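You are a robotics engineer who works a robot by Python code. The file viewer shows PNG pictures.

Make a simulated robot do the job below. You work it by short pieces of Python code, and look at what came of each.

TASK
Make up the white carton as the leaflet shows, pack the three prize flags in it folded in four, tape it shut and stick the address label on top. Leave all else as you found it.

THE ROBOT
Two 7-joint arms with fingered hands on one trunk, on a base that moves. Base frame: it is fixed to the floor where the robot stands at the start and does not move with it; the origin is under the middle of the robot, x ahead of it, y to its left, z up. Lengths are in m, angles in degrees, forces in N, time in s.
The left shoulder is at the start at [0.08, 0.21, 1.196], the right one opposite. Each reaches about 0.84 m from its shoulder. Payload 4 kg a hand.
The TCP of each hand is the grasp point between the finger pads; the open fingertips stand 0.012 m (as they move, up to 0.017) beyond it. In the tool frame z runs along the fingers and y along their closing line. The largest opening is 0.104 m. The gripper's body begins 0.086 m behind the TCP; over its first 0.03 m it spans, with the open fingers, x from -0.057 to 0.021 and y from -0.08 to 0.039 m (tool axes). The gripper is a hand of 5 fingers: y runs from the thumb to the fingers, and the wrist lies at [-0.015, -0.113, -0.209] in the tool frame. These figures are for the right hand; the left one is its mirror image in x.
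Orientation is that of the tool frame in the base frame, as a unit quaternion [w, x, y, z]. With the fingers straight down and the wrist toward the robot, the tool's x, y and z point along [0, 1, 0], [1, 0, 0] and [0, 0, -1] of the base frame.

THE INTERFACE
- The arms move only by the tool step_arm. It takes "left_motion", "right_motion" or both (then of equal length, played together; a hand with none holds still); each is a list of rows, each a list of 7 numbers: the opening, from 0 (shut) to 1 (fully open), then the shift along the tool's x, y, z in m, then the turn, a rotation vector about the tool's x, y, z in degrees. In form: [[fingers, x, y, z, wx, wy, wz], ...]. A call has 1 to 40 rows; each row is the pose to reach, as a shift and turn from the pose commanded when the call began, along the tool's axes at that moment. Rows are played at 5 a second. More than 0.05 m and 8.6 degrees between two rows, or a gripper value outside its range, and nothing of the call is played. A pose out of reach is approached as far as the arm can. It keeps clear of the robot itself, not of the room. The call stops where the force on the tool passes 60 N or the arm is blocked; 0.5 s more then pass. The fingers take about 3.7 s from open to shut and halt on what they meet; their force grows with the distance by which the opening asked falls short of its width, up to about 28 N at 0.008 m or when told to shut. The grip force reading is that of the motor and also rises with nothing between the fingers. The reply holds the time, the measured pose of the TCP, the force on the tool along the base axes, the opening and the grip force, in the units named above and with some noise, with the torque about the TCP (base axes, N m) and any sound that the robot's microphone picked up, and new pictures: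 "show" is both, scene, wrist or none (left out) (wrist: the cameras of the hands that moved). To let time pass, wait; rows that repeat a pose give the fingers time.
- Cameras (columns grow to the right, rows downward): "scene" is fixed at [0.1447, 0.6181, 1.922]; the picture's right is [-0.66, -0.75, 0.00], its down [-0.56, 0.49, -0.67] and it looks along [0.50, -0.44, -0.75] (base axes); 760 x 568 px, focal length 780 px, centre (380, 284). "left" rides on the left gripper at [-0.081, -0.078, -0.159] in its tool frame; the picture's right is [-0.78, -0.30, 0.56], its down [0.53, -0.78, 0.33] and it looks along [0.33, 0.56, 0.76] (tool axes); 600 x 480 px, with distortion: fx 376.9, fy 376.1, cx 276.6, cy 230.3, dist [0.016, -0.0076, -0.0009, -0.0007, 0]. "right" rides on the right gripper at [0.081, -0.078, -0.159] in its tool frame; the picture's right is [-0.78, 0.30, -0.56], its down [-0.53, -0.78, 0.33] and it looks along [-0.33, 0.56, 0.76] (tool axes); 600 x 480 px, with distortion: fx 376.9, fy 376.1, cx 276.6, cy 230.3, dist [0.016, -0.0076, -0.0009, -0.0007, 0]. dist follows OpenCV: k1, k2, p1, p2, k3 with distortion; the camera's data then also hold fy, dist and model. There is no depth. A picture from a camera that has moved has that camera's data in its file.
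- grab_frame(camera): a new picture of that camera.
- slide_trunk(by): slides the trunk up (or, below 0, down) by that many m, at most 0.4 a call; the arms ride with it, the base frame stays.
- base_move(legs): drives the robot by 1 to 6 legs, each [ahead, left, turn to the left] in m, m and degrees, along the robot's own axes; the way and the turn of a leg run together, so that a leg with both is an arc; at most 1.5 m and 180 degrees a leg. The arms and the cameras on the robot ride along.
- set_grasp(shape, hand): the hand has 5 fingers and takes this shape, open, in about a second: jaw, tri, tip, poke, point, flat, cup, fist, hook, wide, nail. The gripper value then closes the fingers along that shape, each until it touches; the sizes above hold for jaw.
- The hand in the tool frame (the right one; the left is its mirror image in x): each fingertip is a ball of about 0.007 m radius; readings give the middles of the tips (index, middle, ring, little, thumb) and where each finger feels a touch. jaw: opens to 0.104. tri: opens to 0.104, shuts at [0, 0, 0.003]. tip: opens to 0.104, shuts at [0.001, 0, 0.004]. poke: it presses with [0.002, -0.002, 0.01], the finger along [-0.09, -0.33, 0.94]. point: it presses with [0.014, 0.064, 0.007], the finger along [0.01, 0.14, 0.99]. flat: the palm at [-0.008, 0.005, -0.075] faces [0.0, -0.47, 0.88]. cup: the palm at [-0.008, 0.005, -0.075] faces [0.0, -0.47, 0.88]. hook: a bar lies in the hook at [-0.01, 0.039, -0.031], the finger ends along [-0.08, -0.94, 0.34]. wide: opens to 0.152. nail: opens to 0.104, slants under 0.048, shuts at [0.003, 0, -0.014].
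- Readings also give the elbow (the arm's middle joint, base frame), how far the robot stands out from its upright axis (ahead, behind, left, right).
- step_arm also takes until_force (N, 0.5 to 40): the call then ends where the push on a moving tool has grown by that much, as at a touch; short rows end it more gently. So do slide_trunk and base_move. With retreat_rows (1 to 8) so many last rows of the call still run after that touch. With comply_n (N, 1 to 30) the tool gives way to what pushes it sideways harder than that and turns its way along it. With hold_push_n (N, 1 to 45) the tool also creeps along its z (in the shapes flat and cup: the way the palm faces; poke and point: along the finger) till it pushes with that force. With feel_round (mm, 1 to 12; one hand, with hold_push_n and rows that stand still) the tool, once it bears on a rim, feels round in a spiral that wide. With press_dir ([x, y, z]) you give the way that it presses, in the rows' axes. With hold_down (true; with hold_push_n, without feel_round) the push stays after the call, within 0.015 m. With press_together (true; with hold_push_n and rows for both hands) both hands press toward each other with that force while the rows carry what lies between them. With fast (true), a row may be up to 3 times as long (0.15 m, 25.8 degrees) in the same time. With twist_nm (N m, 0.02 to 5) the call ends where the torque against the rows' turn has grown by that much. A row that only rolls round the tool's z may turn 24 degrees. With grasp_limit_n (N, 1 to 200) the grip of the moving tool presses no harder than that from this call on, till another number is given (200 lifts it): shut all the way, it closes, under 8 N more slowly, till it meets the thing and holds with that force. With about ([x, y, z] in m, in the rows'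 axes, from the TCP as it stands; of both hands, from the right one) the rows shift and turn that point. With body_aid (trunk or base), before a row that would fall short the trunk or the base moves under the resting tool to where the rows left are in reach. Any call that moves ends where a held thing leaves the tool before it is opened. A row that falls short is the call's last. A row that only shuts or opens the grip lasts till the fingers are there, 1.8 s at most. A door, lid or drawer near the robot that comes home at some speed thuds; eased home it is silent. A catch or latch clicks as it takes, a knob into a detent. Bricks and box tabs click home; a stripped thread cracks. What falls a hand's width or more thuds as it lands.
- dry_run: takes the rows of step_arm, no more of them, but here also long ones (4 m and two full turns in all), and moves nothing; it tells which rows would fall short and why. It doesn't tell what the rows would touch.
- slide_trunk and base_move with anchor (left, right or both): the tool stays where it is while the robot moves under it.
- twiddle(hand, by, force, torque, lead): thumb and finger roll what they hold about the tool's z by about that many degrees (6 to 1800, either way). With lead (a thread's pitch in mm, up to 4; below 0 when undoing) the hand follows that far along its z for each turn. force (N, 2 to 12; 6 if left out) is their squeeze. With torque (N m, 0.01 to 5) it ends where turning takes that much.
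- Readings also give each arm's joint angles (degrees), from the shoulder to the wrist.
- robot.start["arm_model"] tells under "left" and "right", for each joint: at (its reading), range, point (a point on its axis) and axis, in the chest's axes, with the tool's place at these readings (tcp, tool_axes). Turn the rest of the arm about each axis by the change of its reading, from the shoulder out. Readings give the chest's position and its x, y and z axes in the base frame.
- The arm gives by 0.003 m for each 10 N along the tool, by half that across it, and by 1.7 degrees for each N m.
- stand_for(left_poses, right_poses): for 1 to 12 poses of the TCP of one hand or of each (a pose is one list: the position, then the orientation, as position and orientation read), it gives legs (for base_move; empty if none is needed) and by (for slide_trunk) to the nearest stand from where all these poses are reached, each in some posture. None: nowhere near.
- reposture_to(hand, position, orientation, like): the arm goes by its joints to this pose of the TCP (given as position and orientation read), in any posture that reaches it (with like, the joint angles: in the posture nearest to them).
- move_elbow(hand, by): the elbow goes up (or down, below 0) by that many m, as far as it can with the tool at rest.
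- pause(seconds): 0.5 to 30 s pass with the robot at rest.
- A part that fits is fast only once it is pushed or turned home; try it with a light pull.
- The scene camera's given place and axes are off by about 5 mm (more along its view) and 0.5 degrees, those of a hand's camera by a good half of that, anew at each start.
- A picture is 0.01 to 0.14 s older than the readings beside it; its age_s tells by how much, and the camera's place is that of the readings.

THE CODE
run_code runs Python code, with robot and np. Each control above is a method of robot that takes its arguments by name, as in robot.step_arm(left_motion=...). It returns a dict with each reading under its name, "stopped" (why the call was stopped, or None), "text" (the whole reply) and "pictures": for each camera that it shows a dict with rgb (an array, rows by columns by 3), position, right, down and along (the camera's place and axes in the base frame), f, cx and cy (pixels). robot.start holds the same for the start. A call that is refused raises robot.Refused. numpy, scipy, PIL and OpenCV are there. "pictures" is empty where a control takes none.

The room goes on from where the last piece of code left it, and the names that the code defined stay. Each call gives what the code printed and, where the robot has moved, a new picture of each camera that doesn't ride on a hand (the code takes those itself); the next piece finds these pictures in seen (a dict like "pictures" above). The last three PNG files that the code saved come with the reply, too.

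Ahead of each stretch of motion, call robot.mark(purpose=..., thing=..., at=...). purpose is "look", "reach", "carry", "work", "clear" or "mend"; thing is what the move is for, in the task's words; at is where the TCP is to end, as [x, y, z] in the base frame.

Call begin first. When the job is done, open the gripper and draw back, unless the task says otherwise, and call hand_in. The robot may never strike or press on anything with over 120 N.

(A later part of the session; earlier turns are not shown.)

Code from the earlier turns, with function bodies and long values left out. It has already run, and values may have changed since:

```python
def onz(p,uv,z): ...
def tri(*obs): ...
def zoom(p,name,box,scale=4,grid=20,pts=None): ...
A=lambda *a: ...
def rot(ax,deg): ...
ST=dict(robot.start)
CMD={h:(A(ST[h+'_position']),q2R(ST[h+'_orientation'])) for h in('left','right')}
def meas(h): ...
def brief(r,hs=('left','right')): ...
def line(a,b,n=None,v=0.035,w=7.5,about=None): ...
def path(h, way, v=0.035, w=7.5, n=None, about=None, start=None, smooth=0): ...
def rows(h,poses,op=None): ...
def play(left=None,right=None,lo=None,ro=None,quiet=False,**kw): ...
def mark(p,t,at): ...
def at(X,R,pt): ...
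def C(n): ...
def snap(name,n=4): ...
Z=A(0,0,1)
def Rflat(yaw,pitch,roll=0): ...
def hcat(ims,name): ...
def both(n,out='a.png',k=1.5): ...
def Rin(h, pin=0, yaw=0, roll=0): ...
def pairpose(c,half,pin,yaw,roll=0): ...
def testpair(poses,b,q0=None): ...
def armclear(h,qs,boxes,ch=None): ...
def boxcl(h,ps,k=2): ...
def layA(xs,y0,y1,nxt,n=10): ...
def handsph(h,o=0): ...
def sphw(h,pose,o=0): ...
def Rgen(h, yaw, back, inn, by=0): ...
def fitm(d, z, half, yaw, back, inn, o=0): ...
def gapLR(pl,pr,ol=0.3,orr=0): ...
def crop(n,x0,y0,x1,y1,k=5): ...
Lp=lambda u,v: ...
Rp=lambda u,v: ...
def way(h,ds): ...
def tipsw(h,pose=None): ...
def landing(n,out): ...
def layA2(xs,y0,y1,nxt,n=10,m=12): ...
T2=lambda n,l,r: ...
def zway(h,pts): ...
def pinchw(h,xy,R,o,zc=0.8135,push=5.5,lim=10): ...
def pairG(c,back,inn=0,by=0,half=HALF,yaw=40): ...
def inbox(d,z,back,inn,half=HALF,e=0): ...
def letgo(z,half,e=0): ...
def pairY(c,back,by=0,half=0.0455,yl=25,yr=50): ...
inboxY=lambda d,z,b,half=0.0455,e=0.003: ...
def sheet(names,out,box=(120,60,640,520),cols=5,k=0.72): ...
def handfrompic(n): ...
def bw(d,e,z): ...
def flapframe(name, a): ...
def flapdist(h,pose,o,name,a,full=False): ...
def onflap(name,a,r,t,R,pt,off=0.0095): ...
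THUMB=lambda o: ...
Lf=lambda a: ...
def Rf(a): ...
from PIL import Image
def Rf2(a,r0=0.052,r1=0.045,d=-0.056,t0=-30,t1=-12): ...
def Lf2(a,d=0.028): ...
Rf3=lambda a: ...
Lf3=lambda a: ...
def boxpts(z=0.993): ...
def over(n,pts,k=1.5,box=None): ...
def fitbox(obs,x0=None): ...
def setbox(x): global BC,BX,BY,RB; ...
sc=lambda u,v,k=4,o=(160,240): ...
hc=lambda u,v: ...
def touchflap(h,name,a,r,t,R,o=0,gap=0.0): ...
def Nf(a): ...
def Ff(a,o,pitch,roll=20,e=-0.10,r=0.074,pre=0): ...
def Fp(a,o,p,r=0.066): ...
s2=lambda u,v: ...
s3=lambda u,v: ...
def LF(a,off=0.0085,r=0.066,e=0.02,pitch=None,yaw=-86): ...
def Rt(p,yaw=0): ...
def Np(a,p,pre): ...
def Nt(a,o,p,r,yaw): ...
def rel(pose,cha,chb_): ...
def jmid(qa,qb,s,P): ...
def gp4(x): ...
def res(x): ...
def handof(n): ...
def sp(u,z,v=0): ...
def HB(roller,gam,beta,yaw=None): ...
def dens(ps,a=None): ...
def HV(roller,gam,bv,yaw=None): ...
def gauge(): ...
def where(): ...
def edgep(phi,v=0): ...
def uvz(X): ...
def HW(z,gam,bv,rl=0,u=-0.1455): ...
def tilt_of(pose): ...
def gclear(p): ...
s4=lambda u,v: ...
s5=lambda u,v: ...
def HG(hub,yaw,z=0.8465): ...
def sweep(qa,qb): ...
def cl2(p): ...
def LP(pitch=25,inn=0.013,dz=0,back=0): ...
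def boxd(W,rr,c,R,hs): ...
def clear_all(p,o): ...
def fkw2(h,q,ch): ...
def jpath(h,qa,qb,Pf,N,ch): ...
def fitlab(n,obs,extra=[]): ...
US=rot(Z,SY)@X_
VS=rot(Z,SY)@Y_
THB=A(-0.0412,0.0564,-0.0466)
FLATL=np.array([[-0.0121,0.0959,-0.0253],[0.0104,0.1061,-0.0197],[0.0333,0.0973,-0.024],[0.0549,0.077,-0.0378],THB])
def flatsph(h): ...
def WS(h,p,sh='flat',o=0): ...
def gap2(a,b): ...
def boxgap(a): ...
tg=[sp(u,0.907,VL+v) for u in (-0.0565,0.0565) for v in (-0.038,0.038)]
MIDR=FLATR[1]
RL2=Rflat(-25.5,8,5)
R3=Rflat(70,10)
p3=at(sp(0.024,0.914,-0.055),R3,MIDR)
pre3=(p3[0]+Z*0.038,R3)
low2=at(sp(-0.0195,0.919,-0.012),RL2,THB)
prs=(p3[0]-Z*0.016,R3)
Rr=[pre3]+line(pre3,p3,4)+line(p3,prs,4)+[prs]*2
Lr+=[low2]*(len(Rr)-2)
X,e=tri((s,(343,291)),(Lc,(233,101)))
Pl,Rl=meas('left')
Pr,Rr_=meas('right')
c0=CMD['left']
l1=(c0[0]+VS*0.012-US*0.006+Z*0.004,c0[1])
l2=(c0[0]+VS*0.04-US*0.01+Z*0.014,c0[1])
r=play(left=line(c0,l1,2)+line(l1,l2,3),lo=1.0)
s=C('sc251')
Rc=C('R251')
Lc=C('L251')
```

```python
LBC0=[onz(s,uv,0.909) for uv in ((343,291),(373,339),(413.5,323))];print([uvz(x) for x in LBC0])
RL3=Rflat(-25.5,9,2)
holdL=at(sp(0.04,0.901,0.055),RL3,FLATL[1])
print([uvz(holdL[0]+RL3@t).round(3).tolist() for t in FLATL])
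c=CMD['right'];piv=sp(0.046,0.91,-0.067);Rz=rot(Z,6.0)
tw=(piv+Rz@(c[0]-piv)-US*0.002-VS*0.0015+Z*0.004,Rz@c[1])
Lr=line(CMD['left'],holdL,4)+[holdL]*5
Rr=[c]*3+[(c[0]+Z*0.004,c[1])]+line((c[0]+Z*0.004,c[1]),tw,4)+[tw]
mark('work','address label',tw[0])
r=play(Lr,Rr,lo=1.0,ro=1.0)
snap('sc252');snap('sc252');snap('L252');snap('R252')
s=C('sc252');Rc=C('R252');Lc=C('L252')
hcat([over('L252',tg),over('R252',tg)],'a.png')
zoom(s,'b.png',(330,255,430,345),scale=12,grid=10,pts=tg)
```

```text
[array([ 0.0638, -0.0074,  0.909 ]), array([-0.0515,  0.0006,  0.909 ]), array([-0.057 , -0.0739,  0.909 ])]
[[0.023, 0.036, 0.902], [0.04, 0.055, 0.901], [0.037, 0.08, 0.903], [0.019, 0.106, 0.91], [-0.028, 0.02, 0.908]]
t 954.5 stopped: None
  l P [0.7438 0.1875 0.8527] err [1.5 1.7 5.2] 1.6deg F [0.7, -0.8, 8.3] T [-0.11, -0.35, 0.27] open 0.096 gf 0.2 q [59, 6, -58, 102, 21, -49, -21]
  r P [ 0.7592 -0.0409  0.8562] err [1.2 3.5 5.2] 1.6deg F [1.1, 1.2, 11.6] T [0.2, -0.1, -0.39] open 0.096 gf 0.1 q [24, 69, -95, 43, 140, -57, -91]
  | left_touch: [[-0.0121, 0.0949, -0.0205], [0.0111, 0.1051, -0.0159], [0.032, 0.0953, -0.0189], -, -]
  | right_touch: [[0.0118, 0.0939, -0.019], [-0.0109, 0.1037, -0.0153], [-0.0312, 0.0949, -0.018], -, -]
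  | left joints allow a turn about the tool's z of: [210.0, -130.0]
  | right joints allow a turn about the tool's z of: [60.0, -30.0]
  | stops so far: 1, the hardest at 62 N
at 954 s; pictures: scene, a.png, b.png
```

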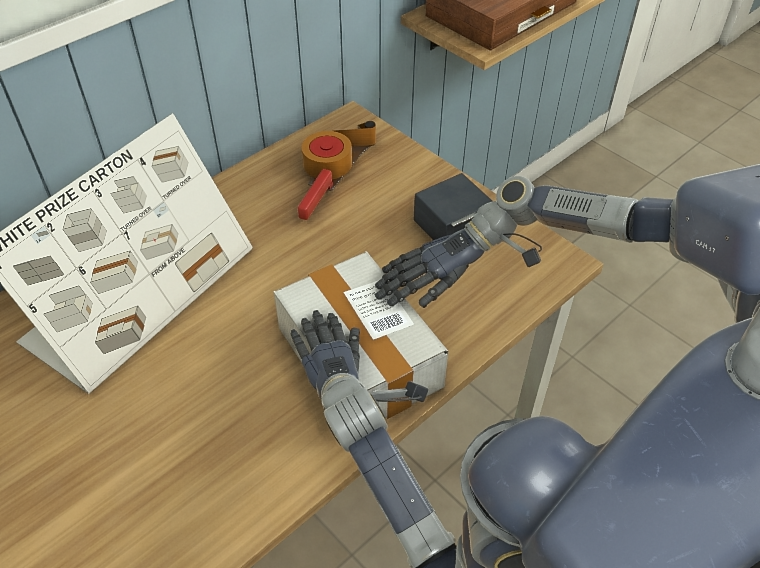

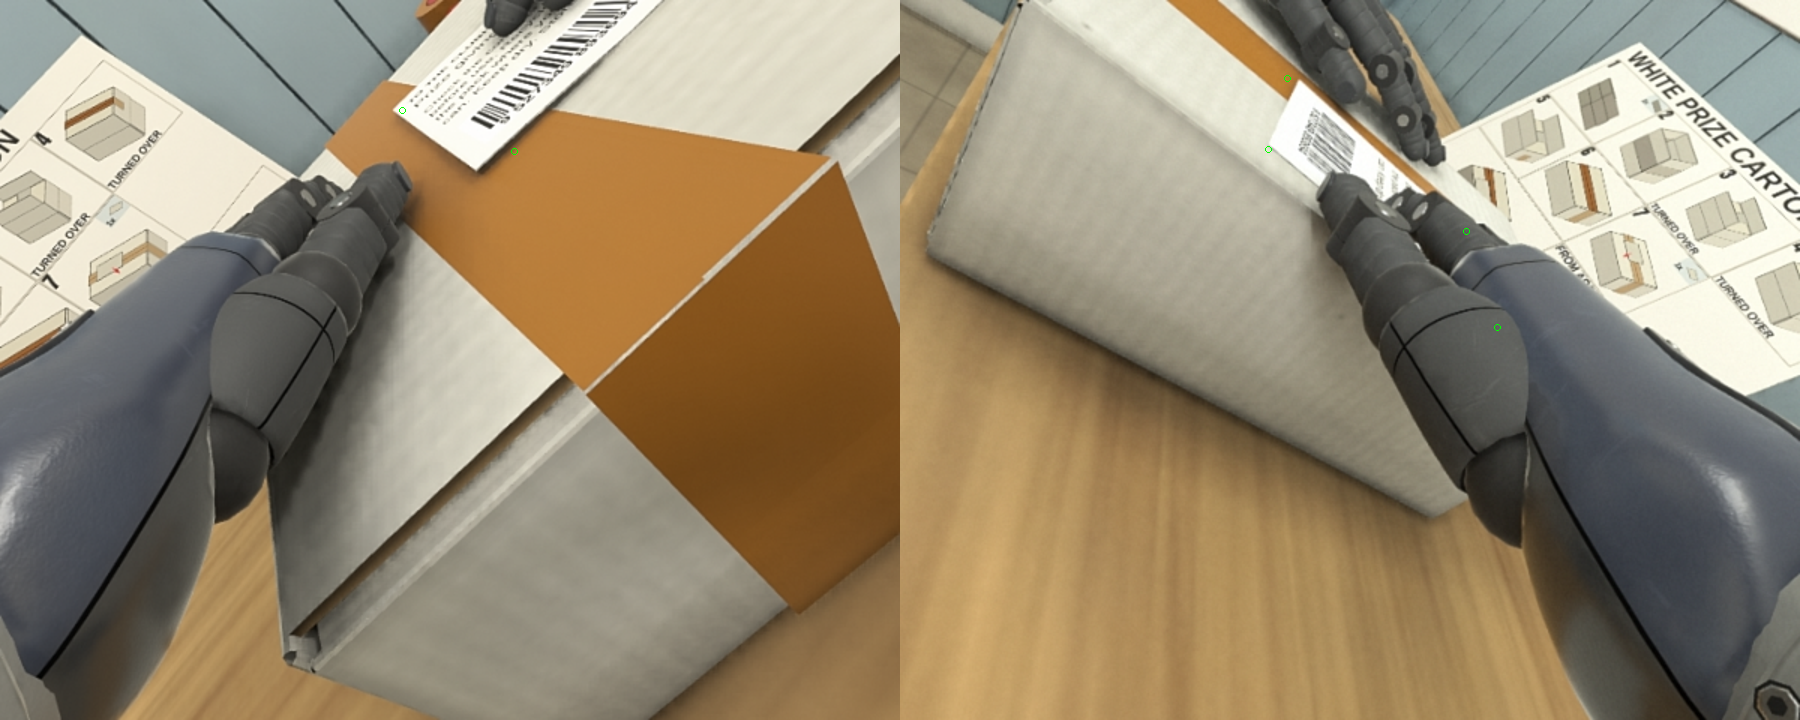

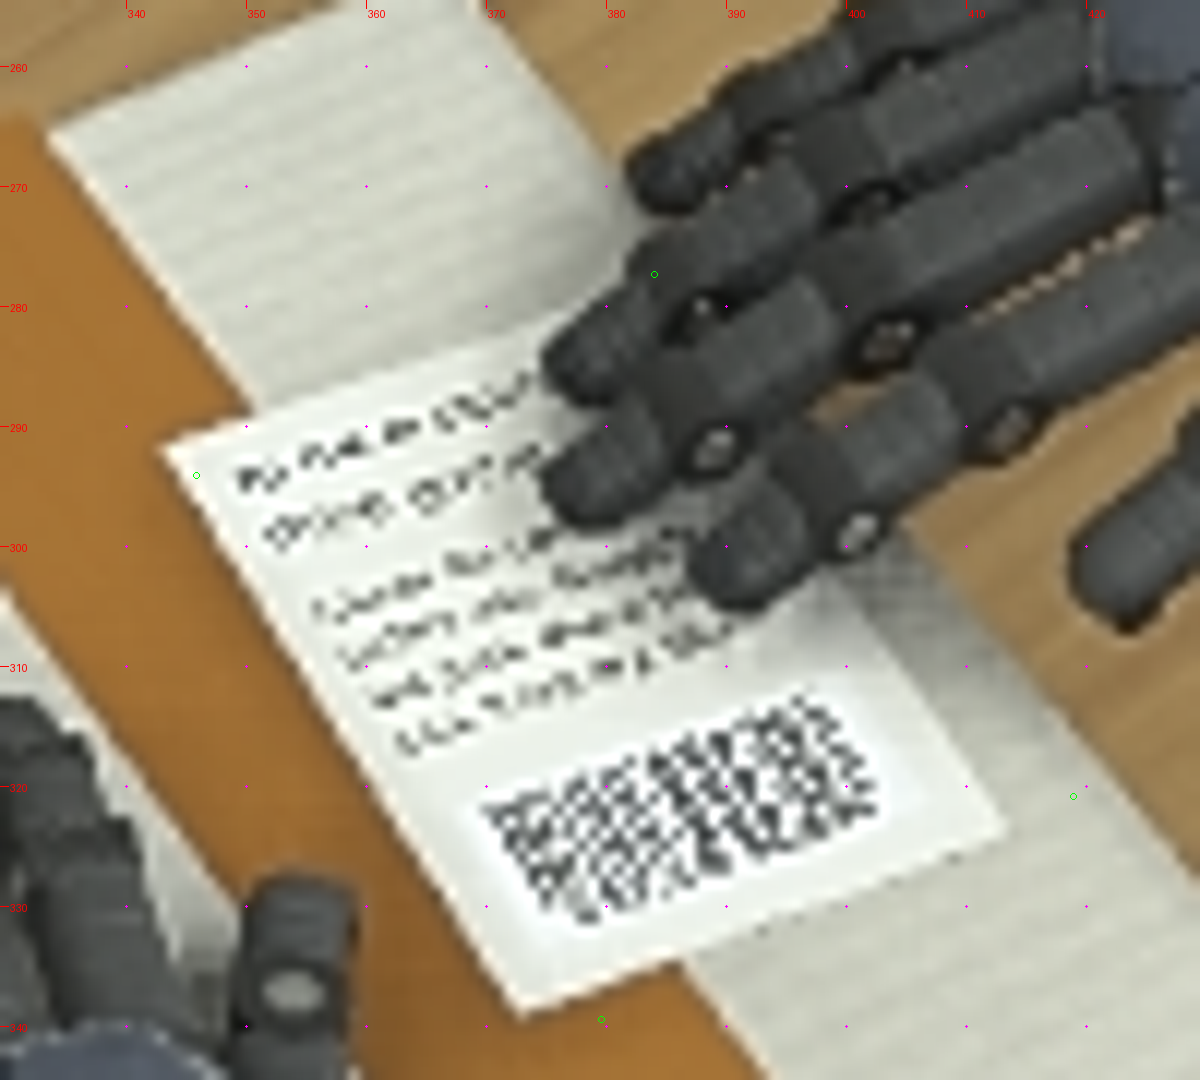

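```python
R3=Rflat(70,9)
def RP(u,v,z): return at(sp(u,z,v),R3,MIDR)
c=CMD['right']
lift=(c[0]+Z*0.024,c[1])
seq=line(c,lift,2)+line(lift,RP(0.035,-0.021,0.928),3)+line(RP(0.035,-0.021,0.928),RP(0.035,-0.021,0.897),3)+[RP(0.035,-0.021,0.897)]*2
seq+=line(seq[-1],RP(0.034,-0.044,0.897),3)
seq+=line(seq[-1],RP(0.032,-0.044,0.926),2)
seq+=line(seq[-1],RP(-0.019,-0.016,0.928),3)
seq+=line(seq[-1],RP(-0.019,-0.016,0.897),3)+[RP(-0.019,-0.016,0.897)]*2
seq+=line(seq[-1],RP(-0.023,-0.064,0.897),6)+[RP(-0.023,-0.064,0.897)]*2
print(len(seq),min(gap2(WS('left',meas('left')),WS('right',p)) for p in seq))
rr=robot.dry_run(right_motion=rows('right',seq));print(rr['text'].split('\n')[0][:200])
if rr['text'].startswith('every'):
    mark('work','address label',seq[-1][0])
    r=play(right=seq,ro=1.0);brief(r,['left'])
    snap('sc253');snap('sc253');snap('L253');snap('R253')
    s=C('sc253');Rc=C('R253');Lc=C('L253')
    hcat([over('L253',tg),over('R253',tg)],'a.png')
    zoom(s,'b.png',(330,255,430,345),scale=12,grid=10,pts=tg)
```

```text
31 0.026
every row is in reach
t 961.2 stopped: None
  r P [ 0.7061 -0.0314  0.8527] err [0.9 5.3 8.3] 2.2deg F [-0.1, 5.7, 13.3] T [0.75, -0.37, -0.13] open 0.0 gf 0.0 q [37, 66, -100, 66, 133, -44, -83]
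  | left_mean force: [1.27, -0.15, 9.15]
  | left_touch: [[-0.0124, 0.0939, -0.0201], [0.0104, 0.1044, -0.0151], -, -, -]
  | right_mean force: [0.46, 5.65, 14.0]
  | right_touch: [[0.0117, 0.0934, -0.02], [-0.0098, 0.1051, -0.0163], [-0.0324, 0.0961, -0.0192], -, -]
  | right joints allow a turn about the tool's z of: [60.0, -110.0]
  | stops so far: 1, the hardest at 62 N
t 961.2 stopped: None
  l P [0.7437 0.1873 0.8536] err [1.4 1.5 6.1] 1.8deg F [1.8, -0.4, 9.3] T [-0.16, -0.54, 0.09] open 0.096 gf 0.0 q [59, 6, -58, 101, 21, -49, -21]
  | left_mean force: [1.27, -0.15, 9.15]
  | left_touch: [[-0.0124, 0.0939, -0.0201], [0.0104, 0.1044, -0.0151], -, -, -]
  | right_mean force: [0.46, 5.65, 14.0]
  | right_touch: [[0.0117, 0.0934, -0.02], [-0.0098, 0.1051, -0.0163], [-0.0324, 0.0961, -0.0192], -, -]
  | right joints allow a turn about the tool's z of: [60.0, -110.0]
  | stops so far: 1, the hardest at 62 N
at 961 s; pictures: scene, a.png, b.png
```

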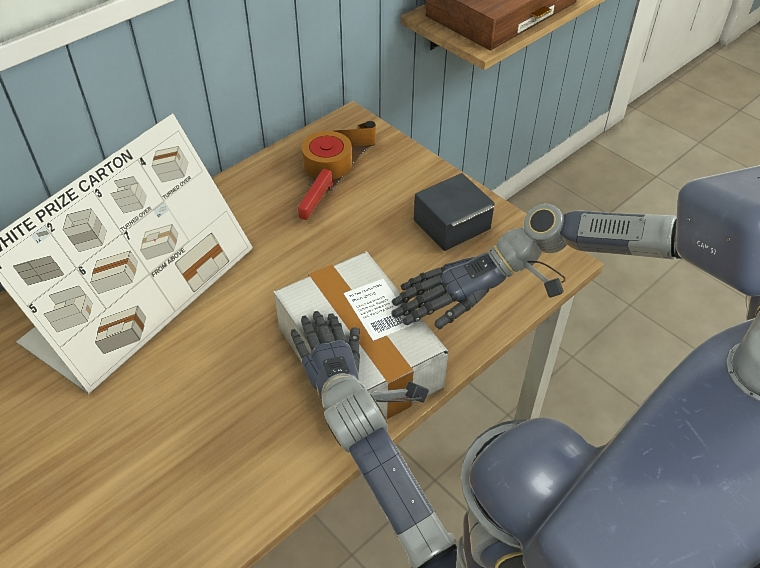

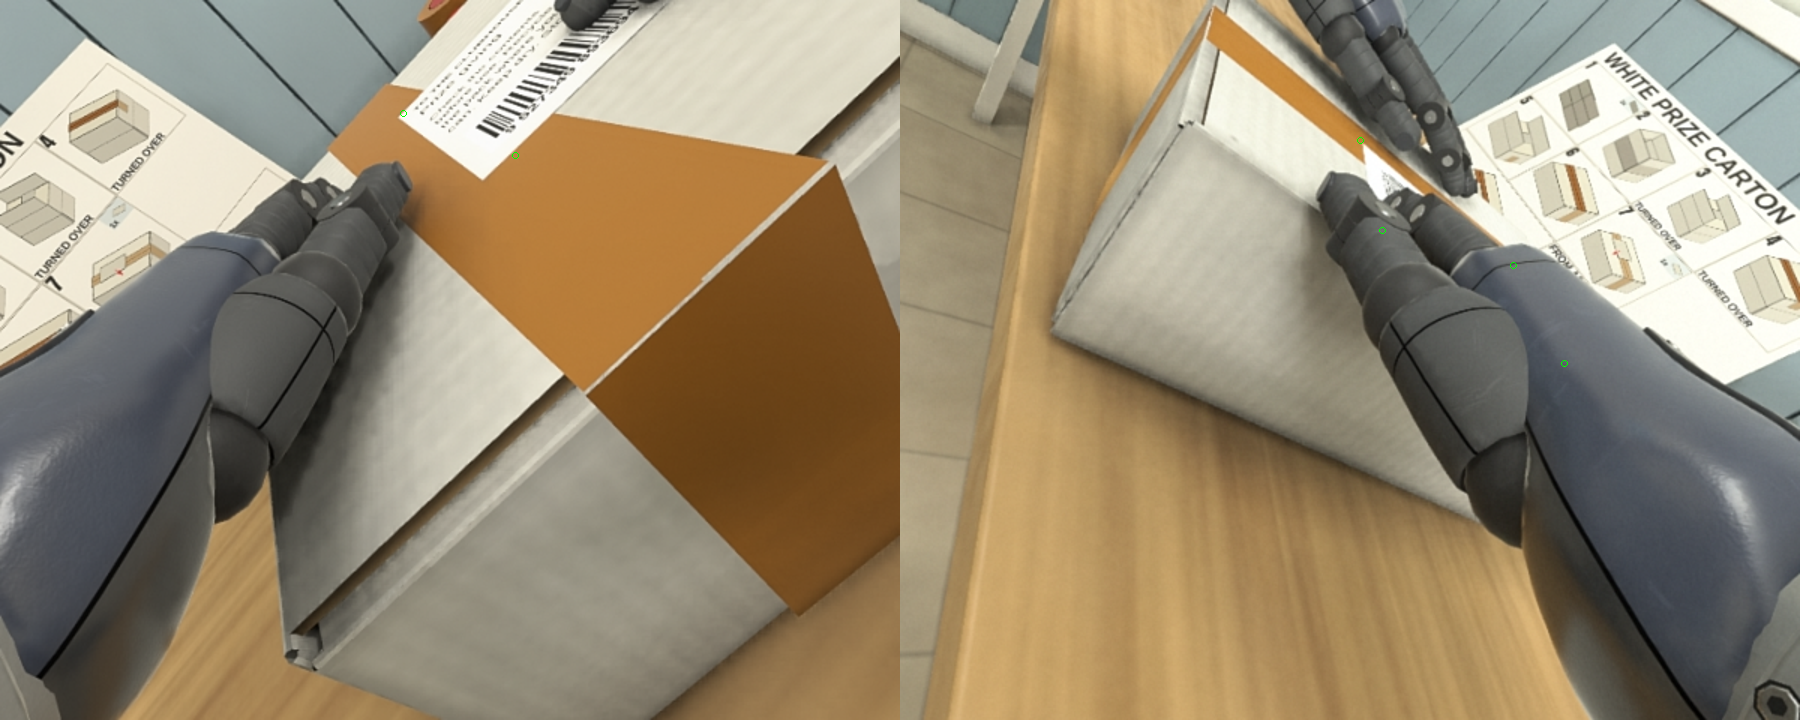

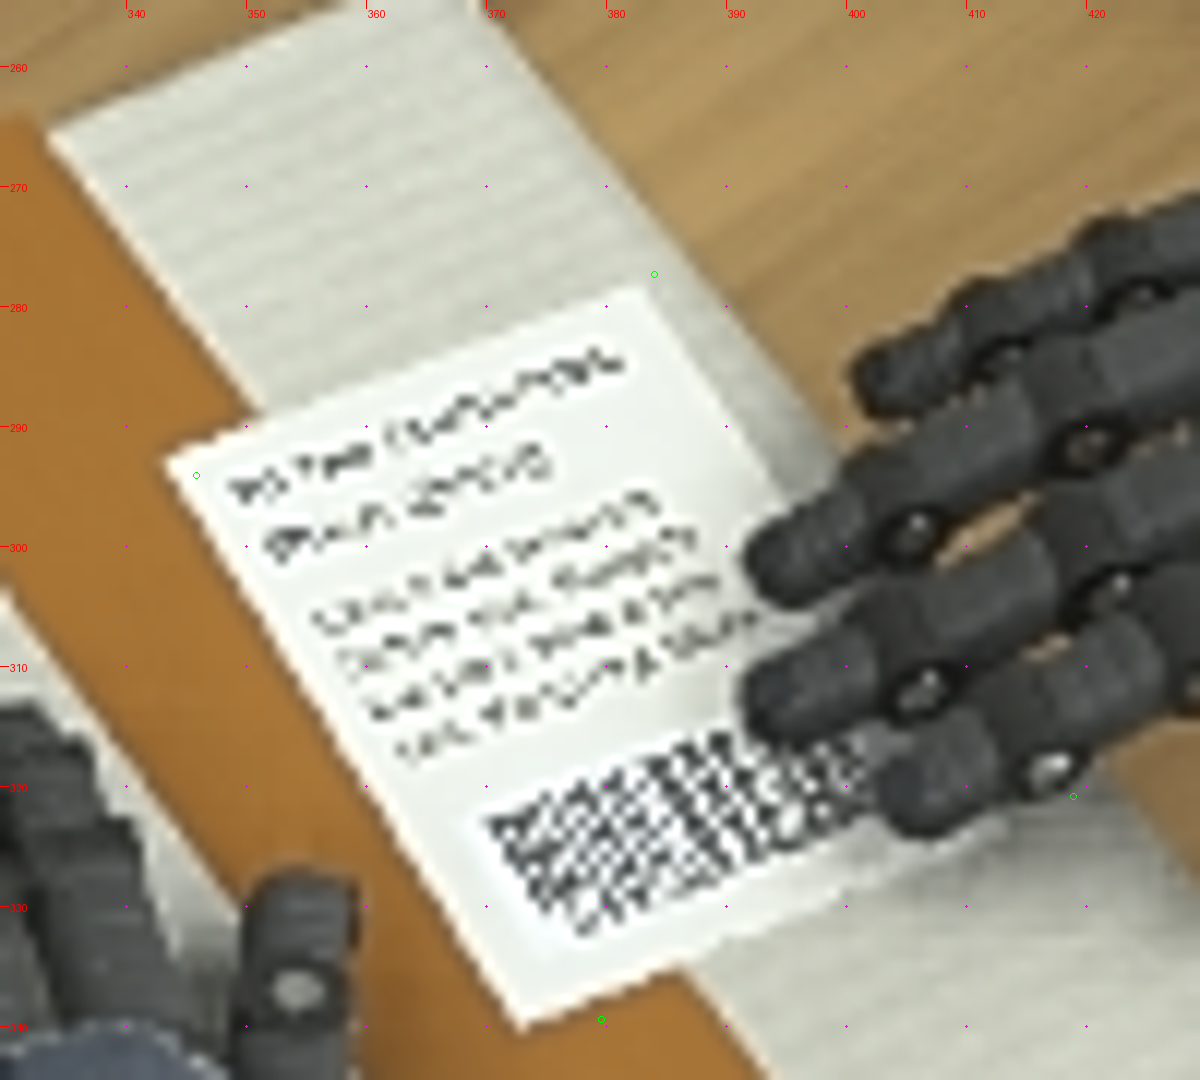

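```python
cl,cr=CMD['left'],CMD['right']
endL=at(A(0.72,0.33,1.05),Rflat(-35,22),FLATL[1]);endR=at(A(0.70,-0.14,1.05),Rflat(55,22),MIDR)
n=10
Lr=line(cl,(cl[0]+Z*0.035,cl[1]),2)+path('left',[endL],n=n,start=(cl[0]+Z*0.035,cl[1]))
Rr=line(cr,(cr[0]+Z*0.035,cr[1]),2)+path('right',[endR],n=n,start=(cr[0]+Z*0.035,cr[1]))
rr=robot.dry_run(left_motion=rows('left',Lr),right_motion=rows('right',Rr));print(rr['text'][:400])
if rr['text'].startswith('every'):
    mark('clear','white carton',endR[0])
    r=play(Lr,Rr,lo=1.0,ro=1.0)
    snap('sc254');snap('sc254');snap('L254');snap('R254')
    s=C('sc254');Rc=C('R254');Lc=C('L254')
    both(254,'a.png')
    zoom(s,'b.png',(250,230,470,450),scale=6,grid=0)
```

```text
every row is in reach
left fingertips at the last pose, as now bent (base frame): [[0.698, 0.318, 1.054], [0.72, 0.331, 1.049], [0.726, 0.353, 1.055], [0.72, 0.385, 1.065], [0.648, 0.319, 1.072]]
right fingertips at the last pose, as now bent (base frame): [[0.676, -0.134, 1.054], [0.7, -0.138, 1.051], [0.714, -0.159, 1.054], [0.719, -0.19, 1.064], [0.629, -0.153, 1.072]]
t 964.8 stopped: None
  l P [0.6283 0.3811 1.019 ] err [-1.   0.3 -0.3] 0.2deg F [0.1, -2.4, 0.4] T [0.31, -0.01, 0.13] open 0.0 gf 0.0 q [81, 40, -40, 116, 68, -103, -24]
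  r P [ 0.6328 -0.2172  1.0195] err [ 0.2  0.7 -0.2] 0.3deg F [0.6, -0.8, 1.4] T [-0.16, 0.33, -0.08] open 0.096 gf 0.0 q [66, 100, -99, 89, 137, -52, -59]
  | left joints allow a turn about the tool's z of: [160.0, -70.0]
  | right joints allow a turn about the tool's z of: [0.0, -130.0]
  | stops so far: 1, the hardest at 62 N
at 965 s; pictures: scene, a.png, b.png
```

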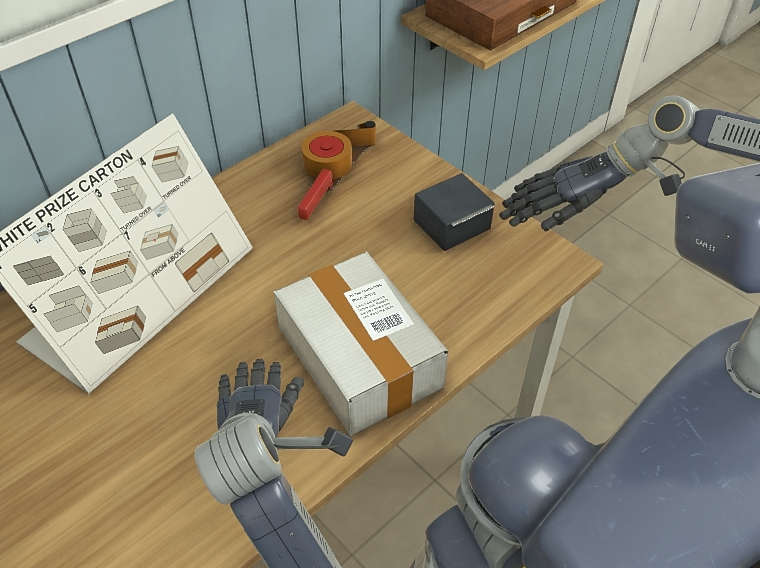

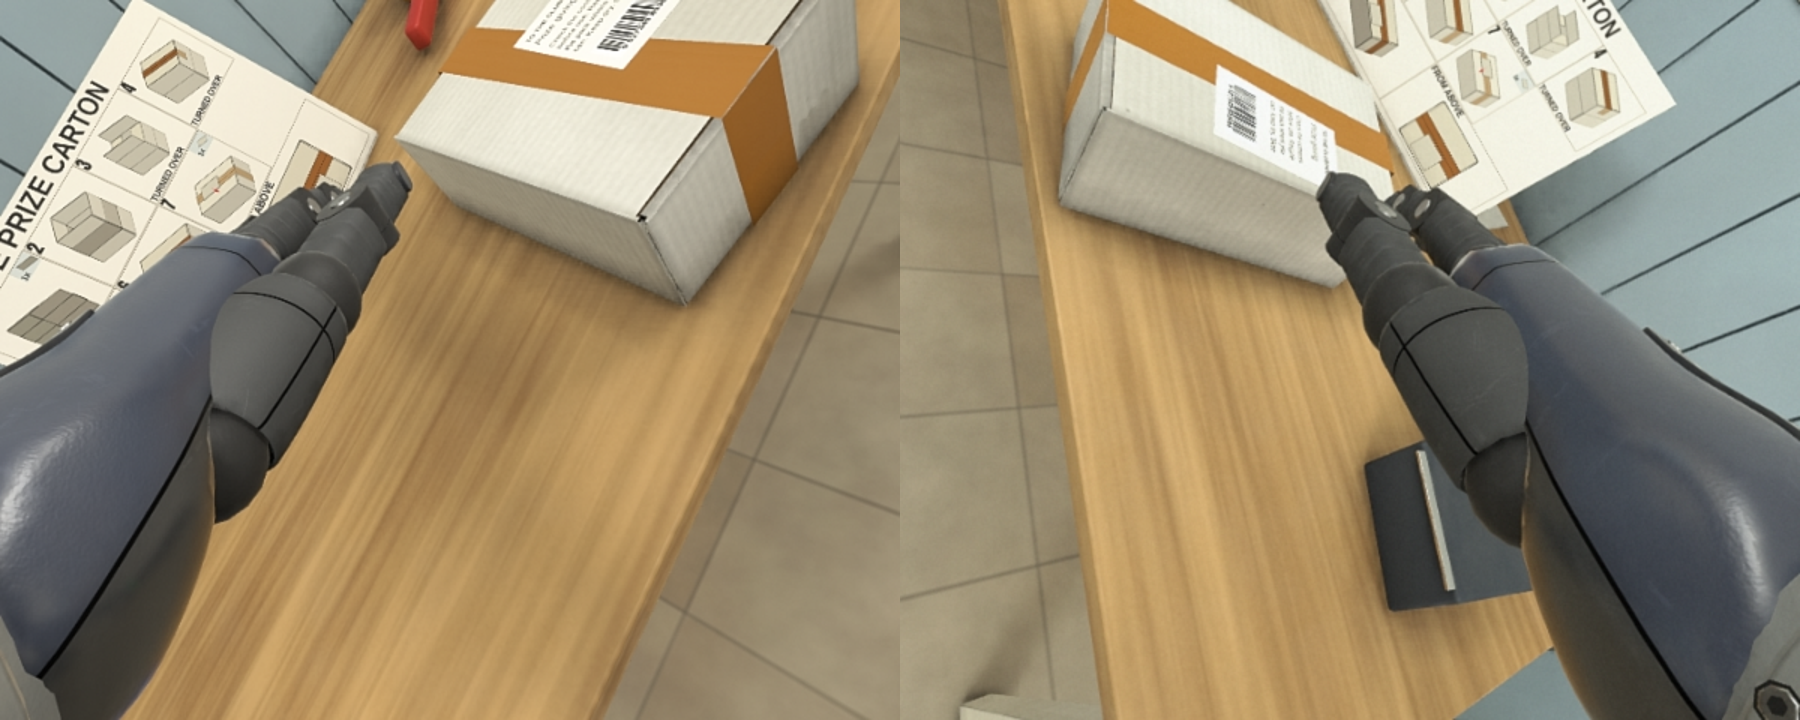

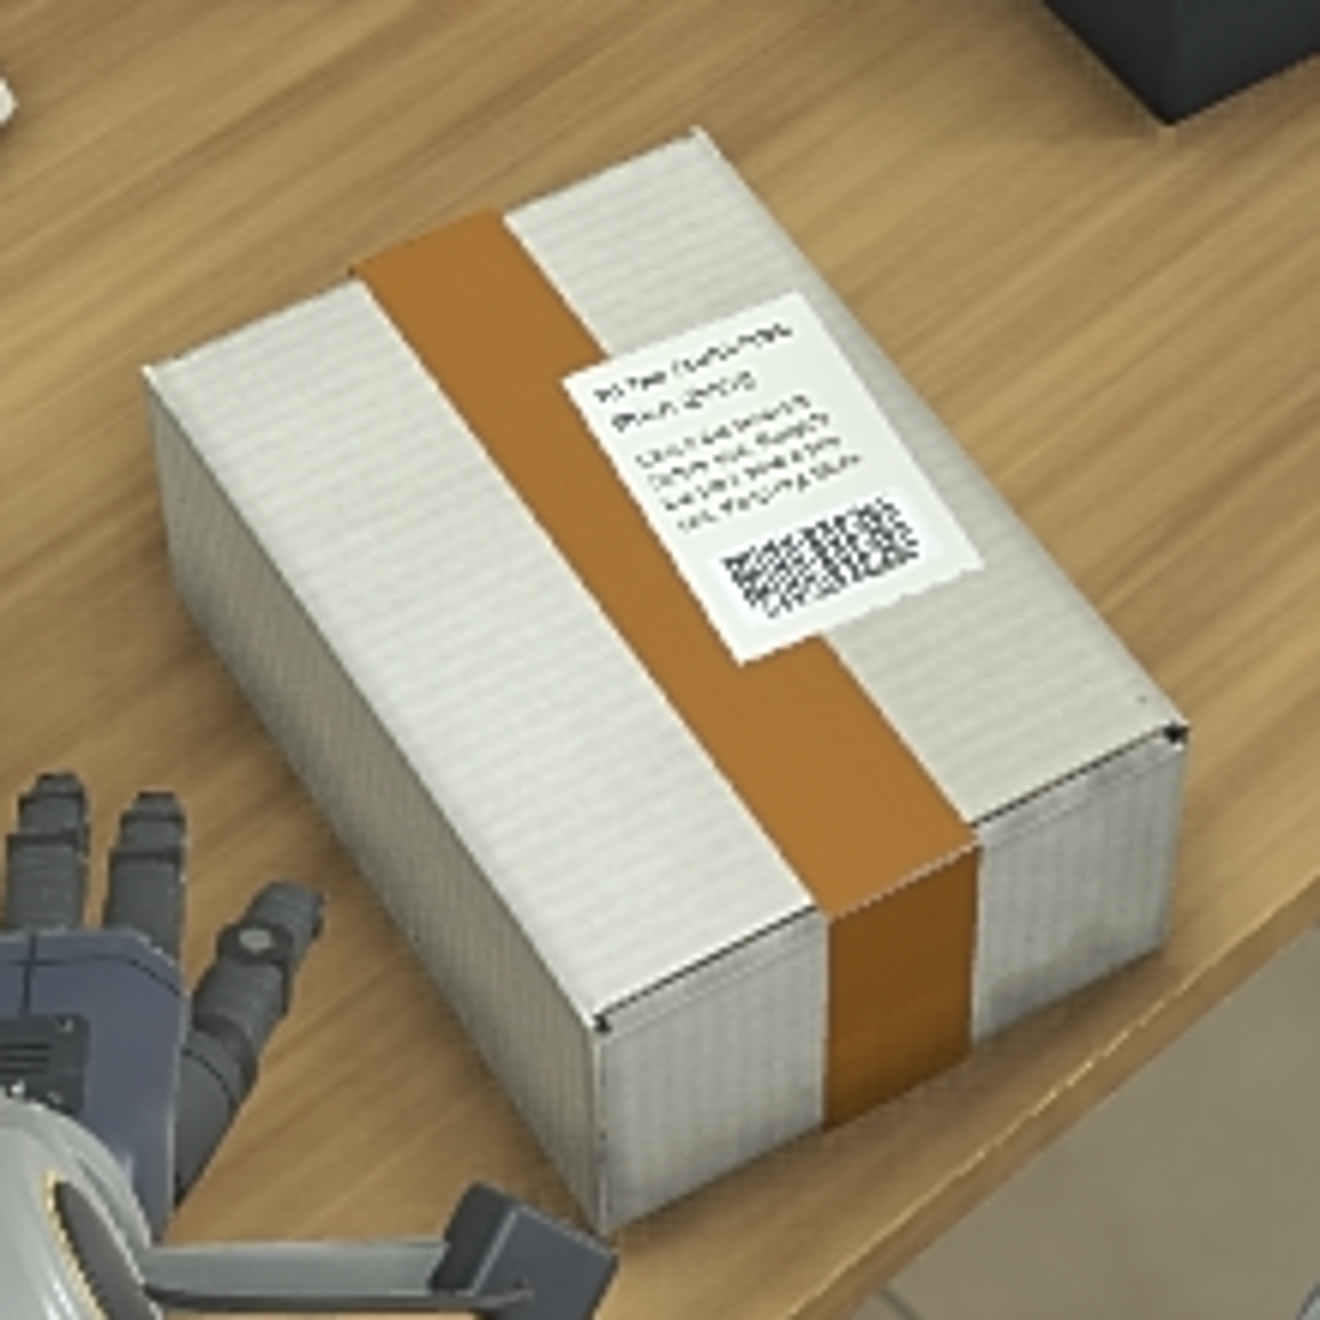

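```python
for nm,uv in (('fl',(343.3,292.8)),('fr',(383,278.3)),('nr',(413.5,324.3)),('nl',(373,340.5))): print(nm,uvz(onz(s,uv,0.907)))
s0=robot.start['pictures']['scene']
hcat([Image.fromarray(s0['rgb']).resize((950,710)),Image.fromarray(s['rgb']).resize((950,710))],'a.png')
zoom(Rc,'b.png',(190,20,330,140),scale=8,grid=0)
zoom(Lc,'c.png',(320,0,470,70),scale=8,grid=0)
```

```text
fl [ 0.0615 -0.0066  0.907 ]
fr [ 0.0555 -0.0823  0.907 ]
nr [-0.058  -0.0734  0.907 ]
nl [-0.0528  0.0014  0.907 ]
at 965 s; pictures: a.png, b.png, c.png
```

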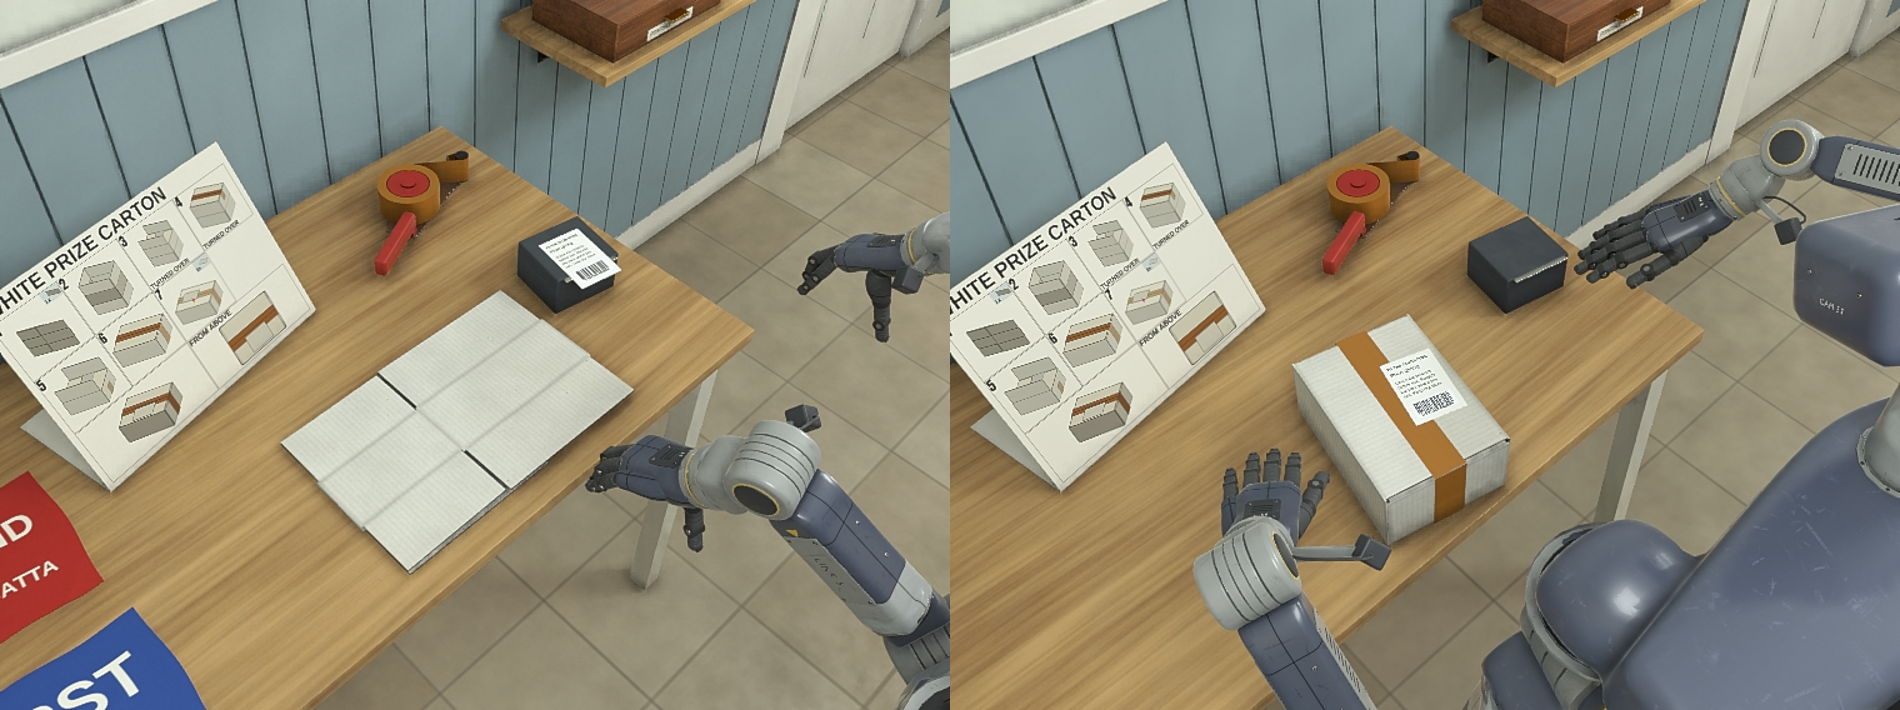

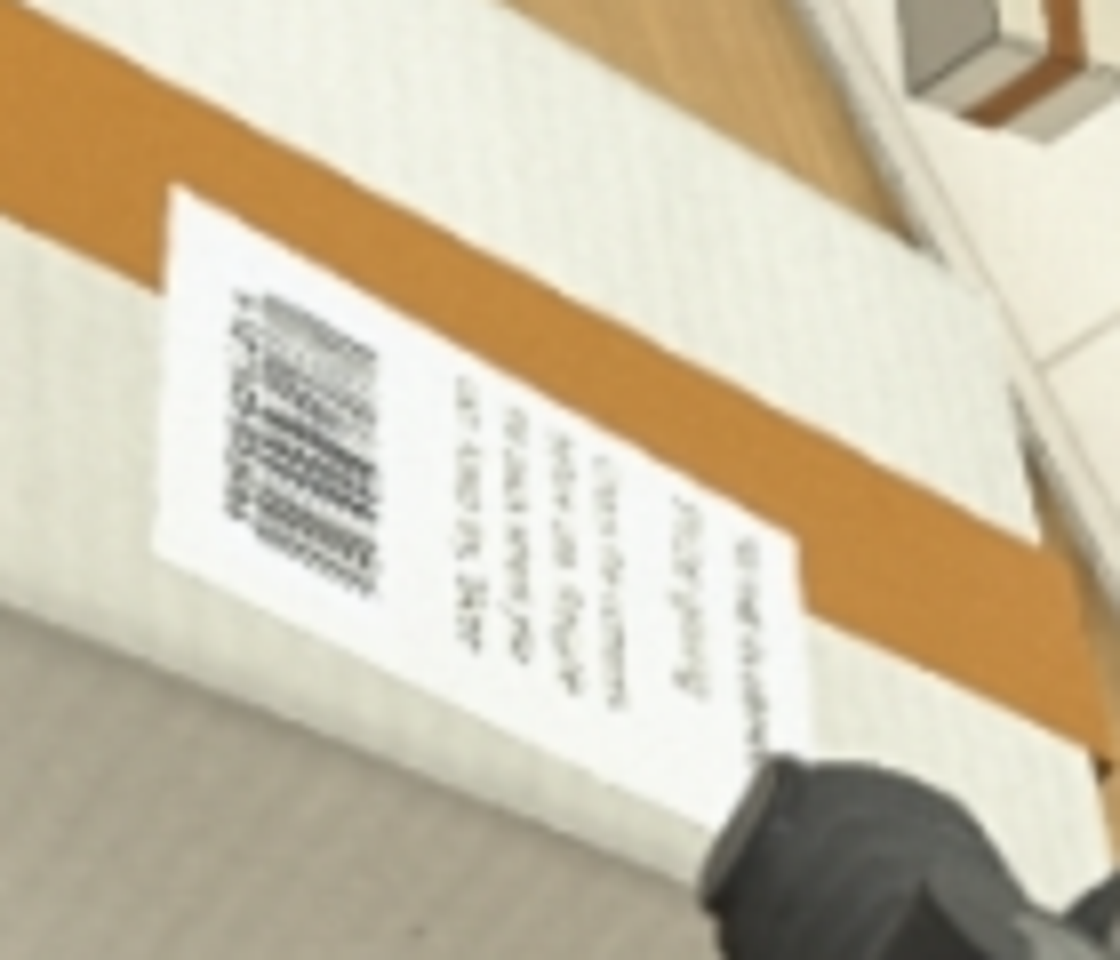

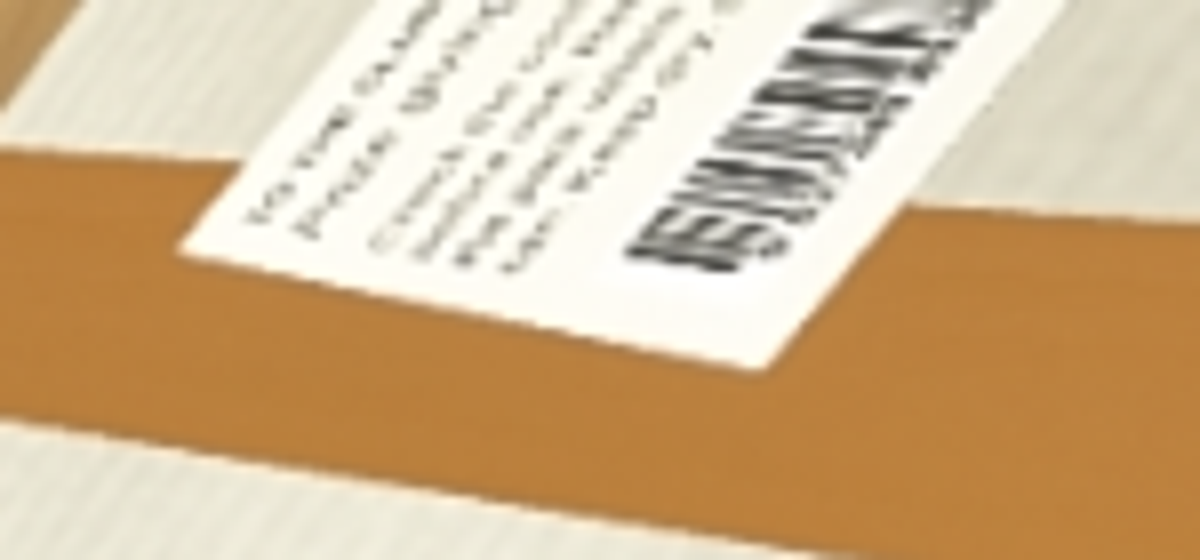

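Request:
hand_in()

```text
Handed in.
```

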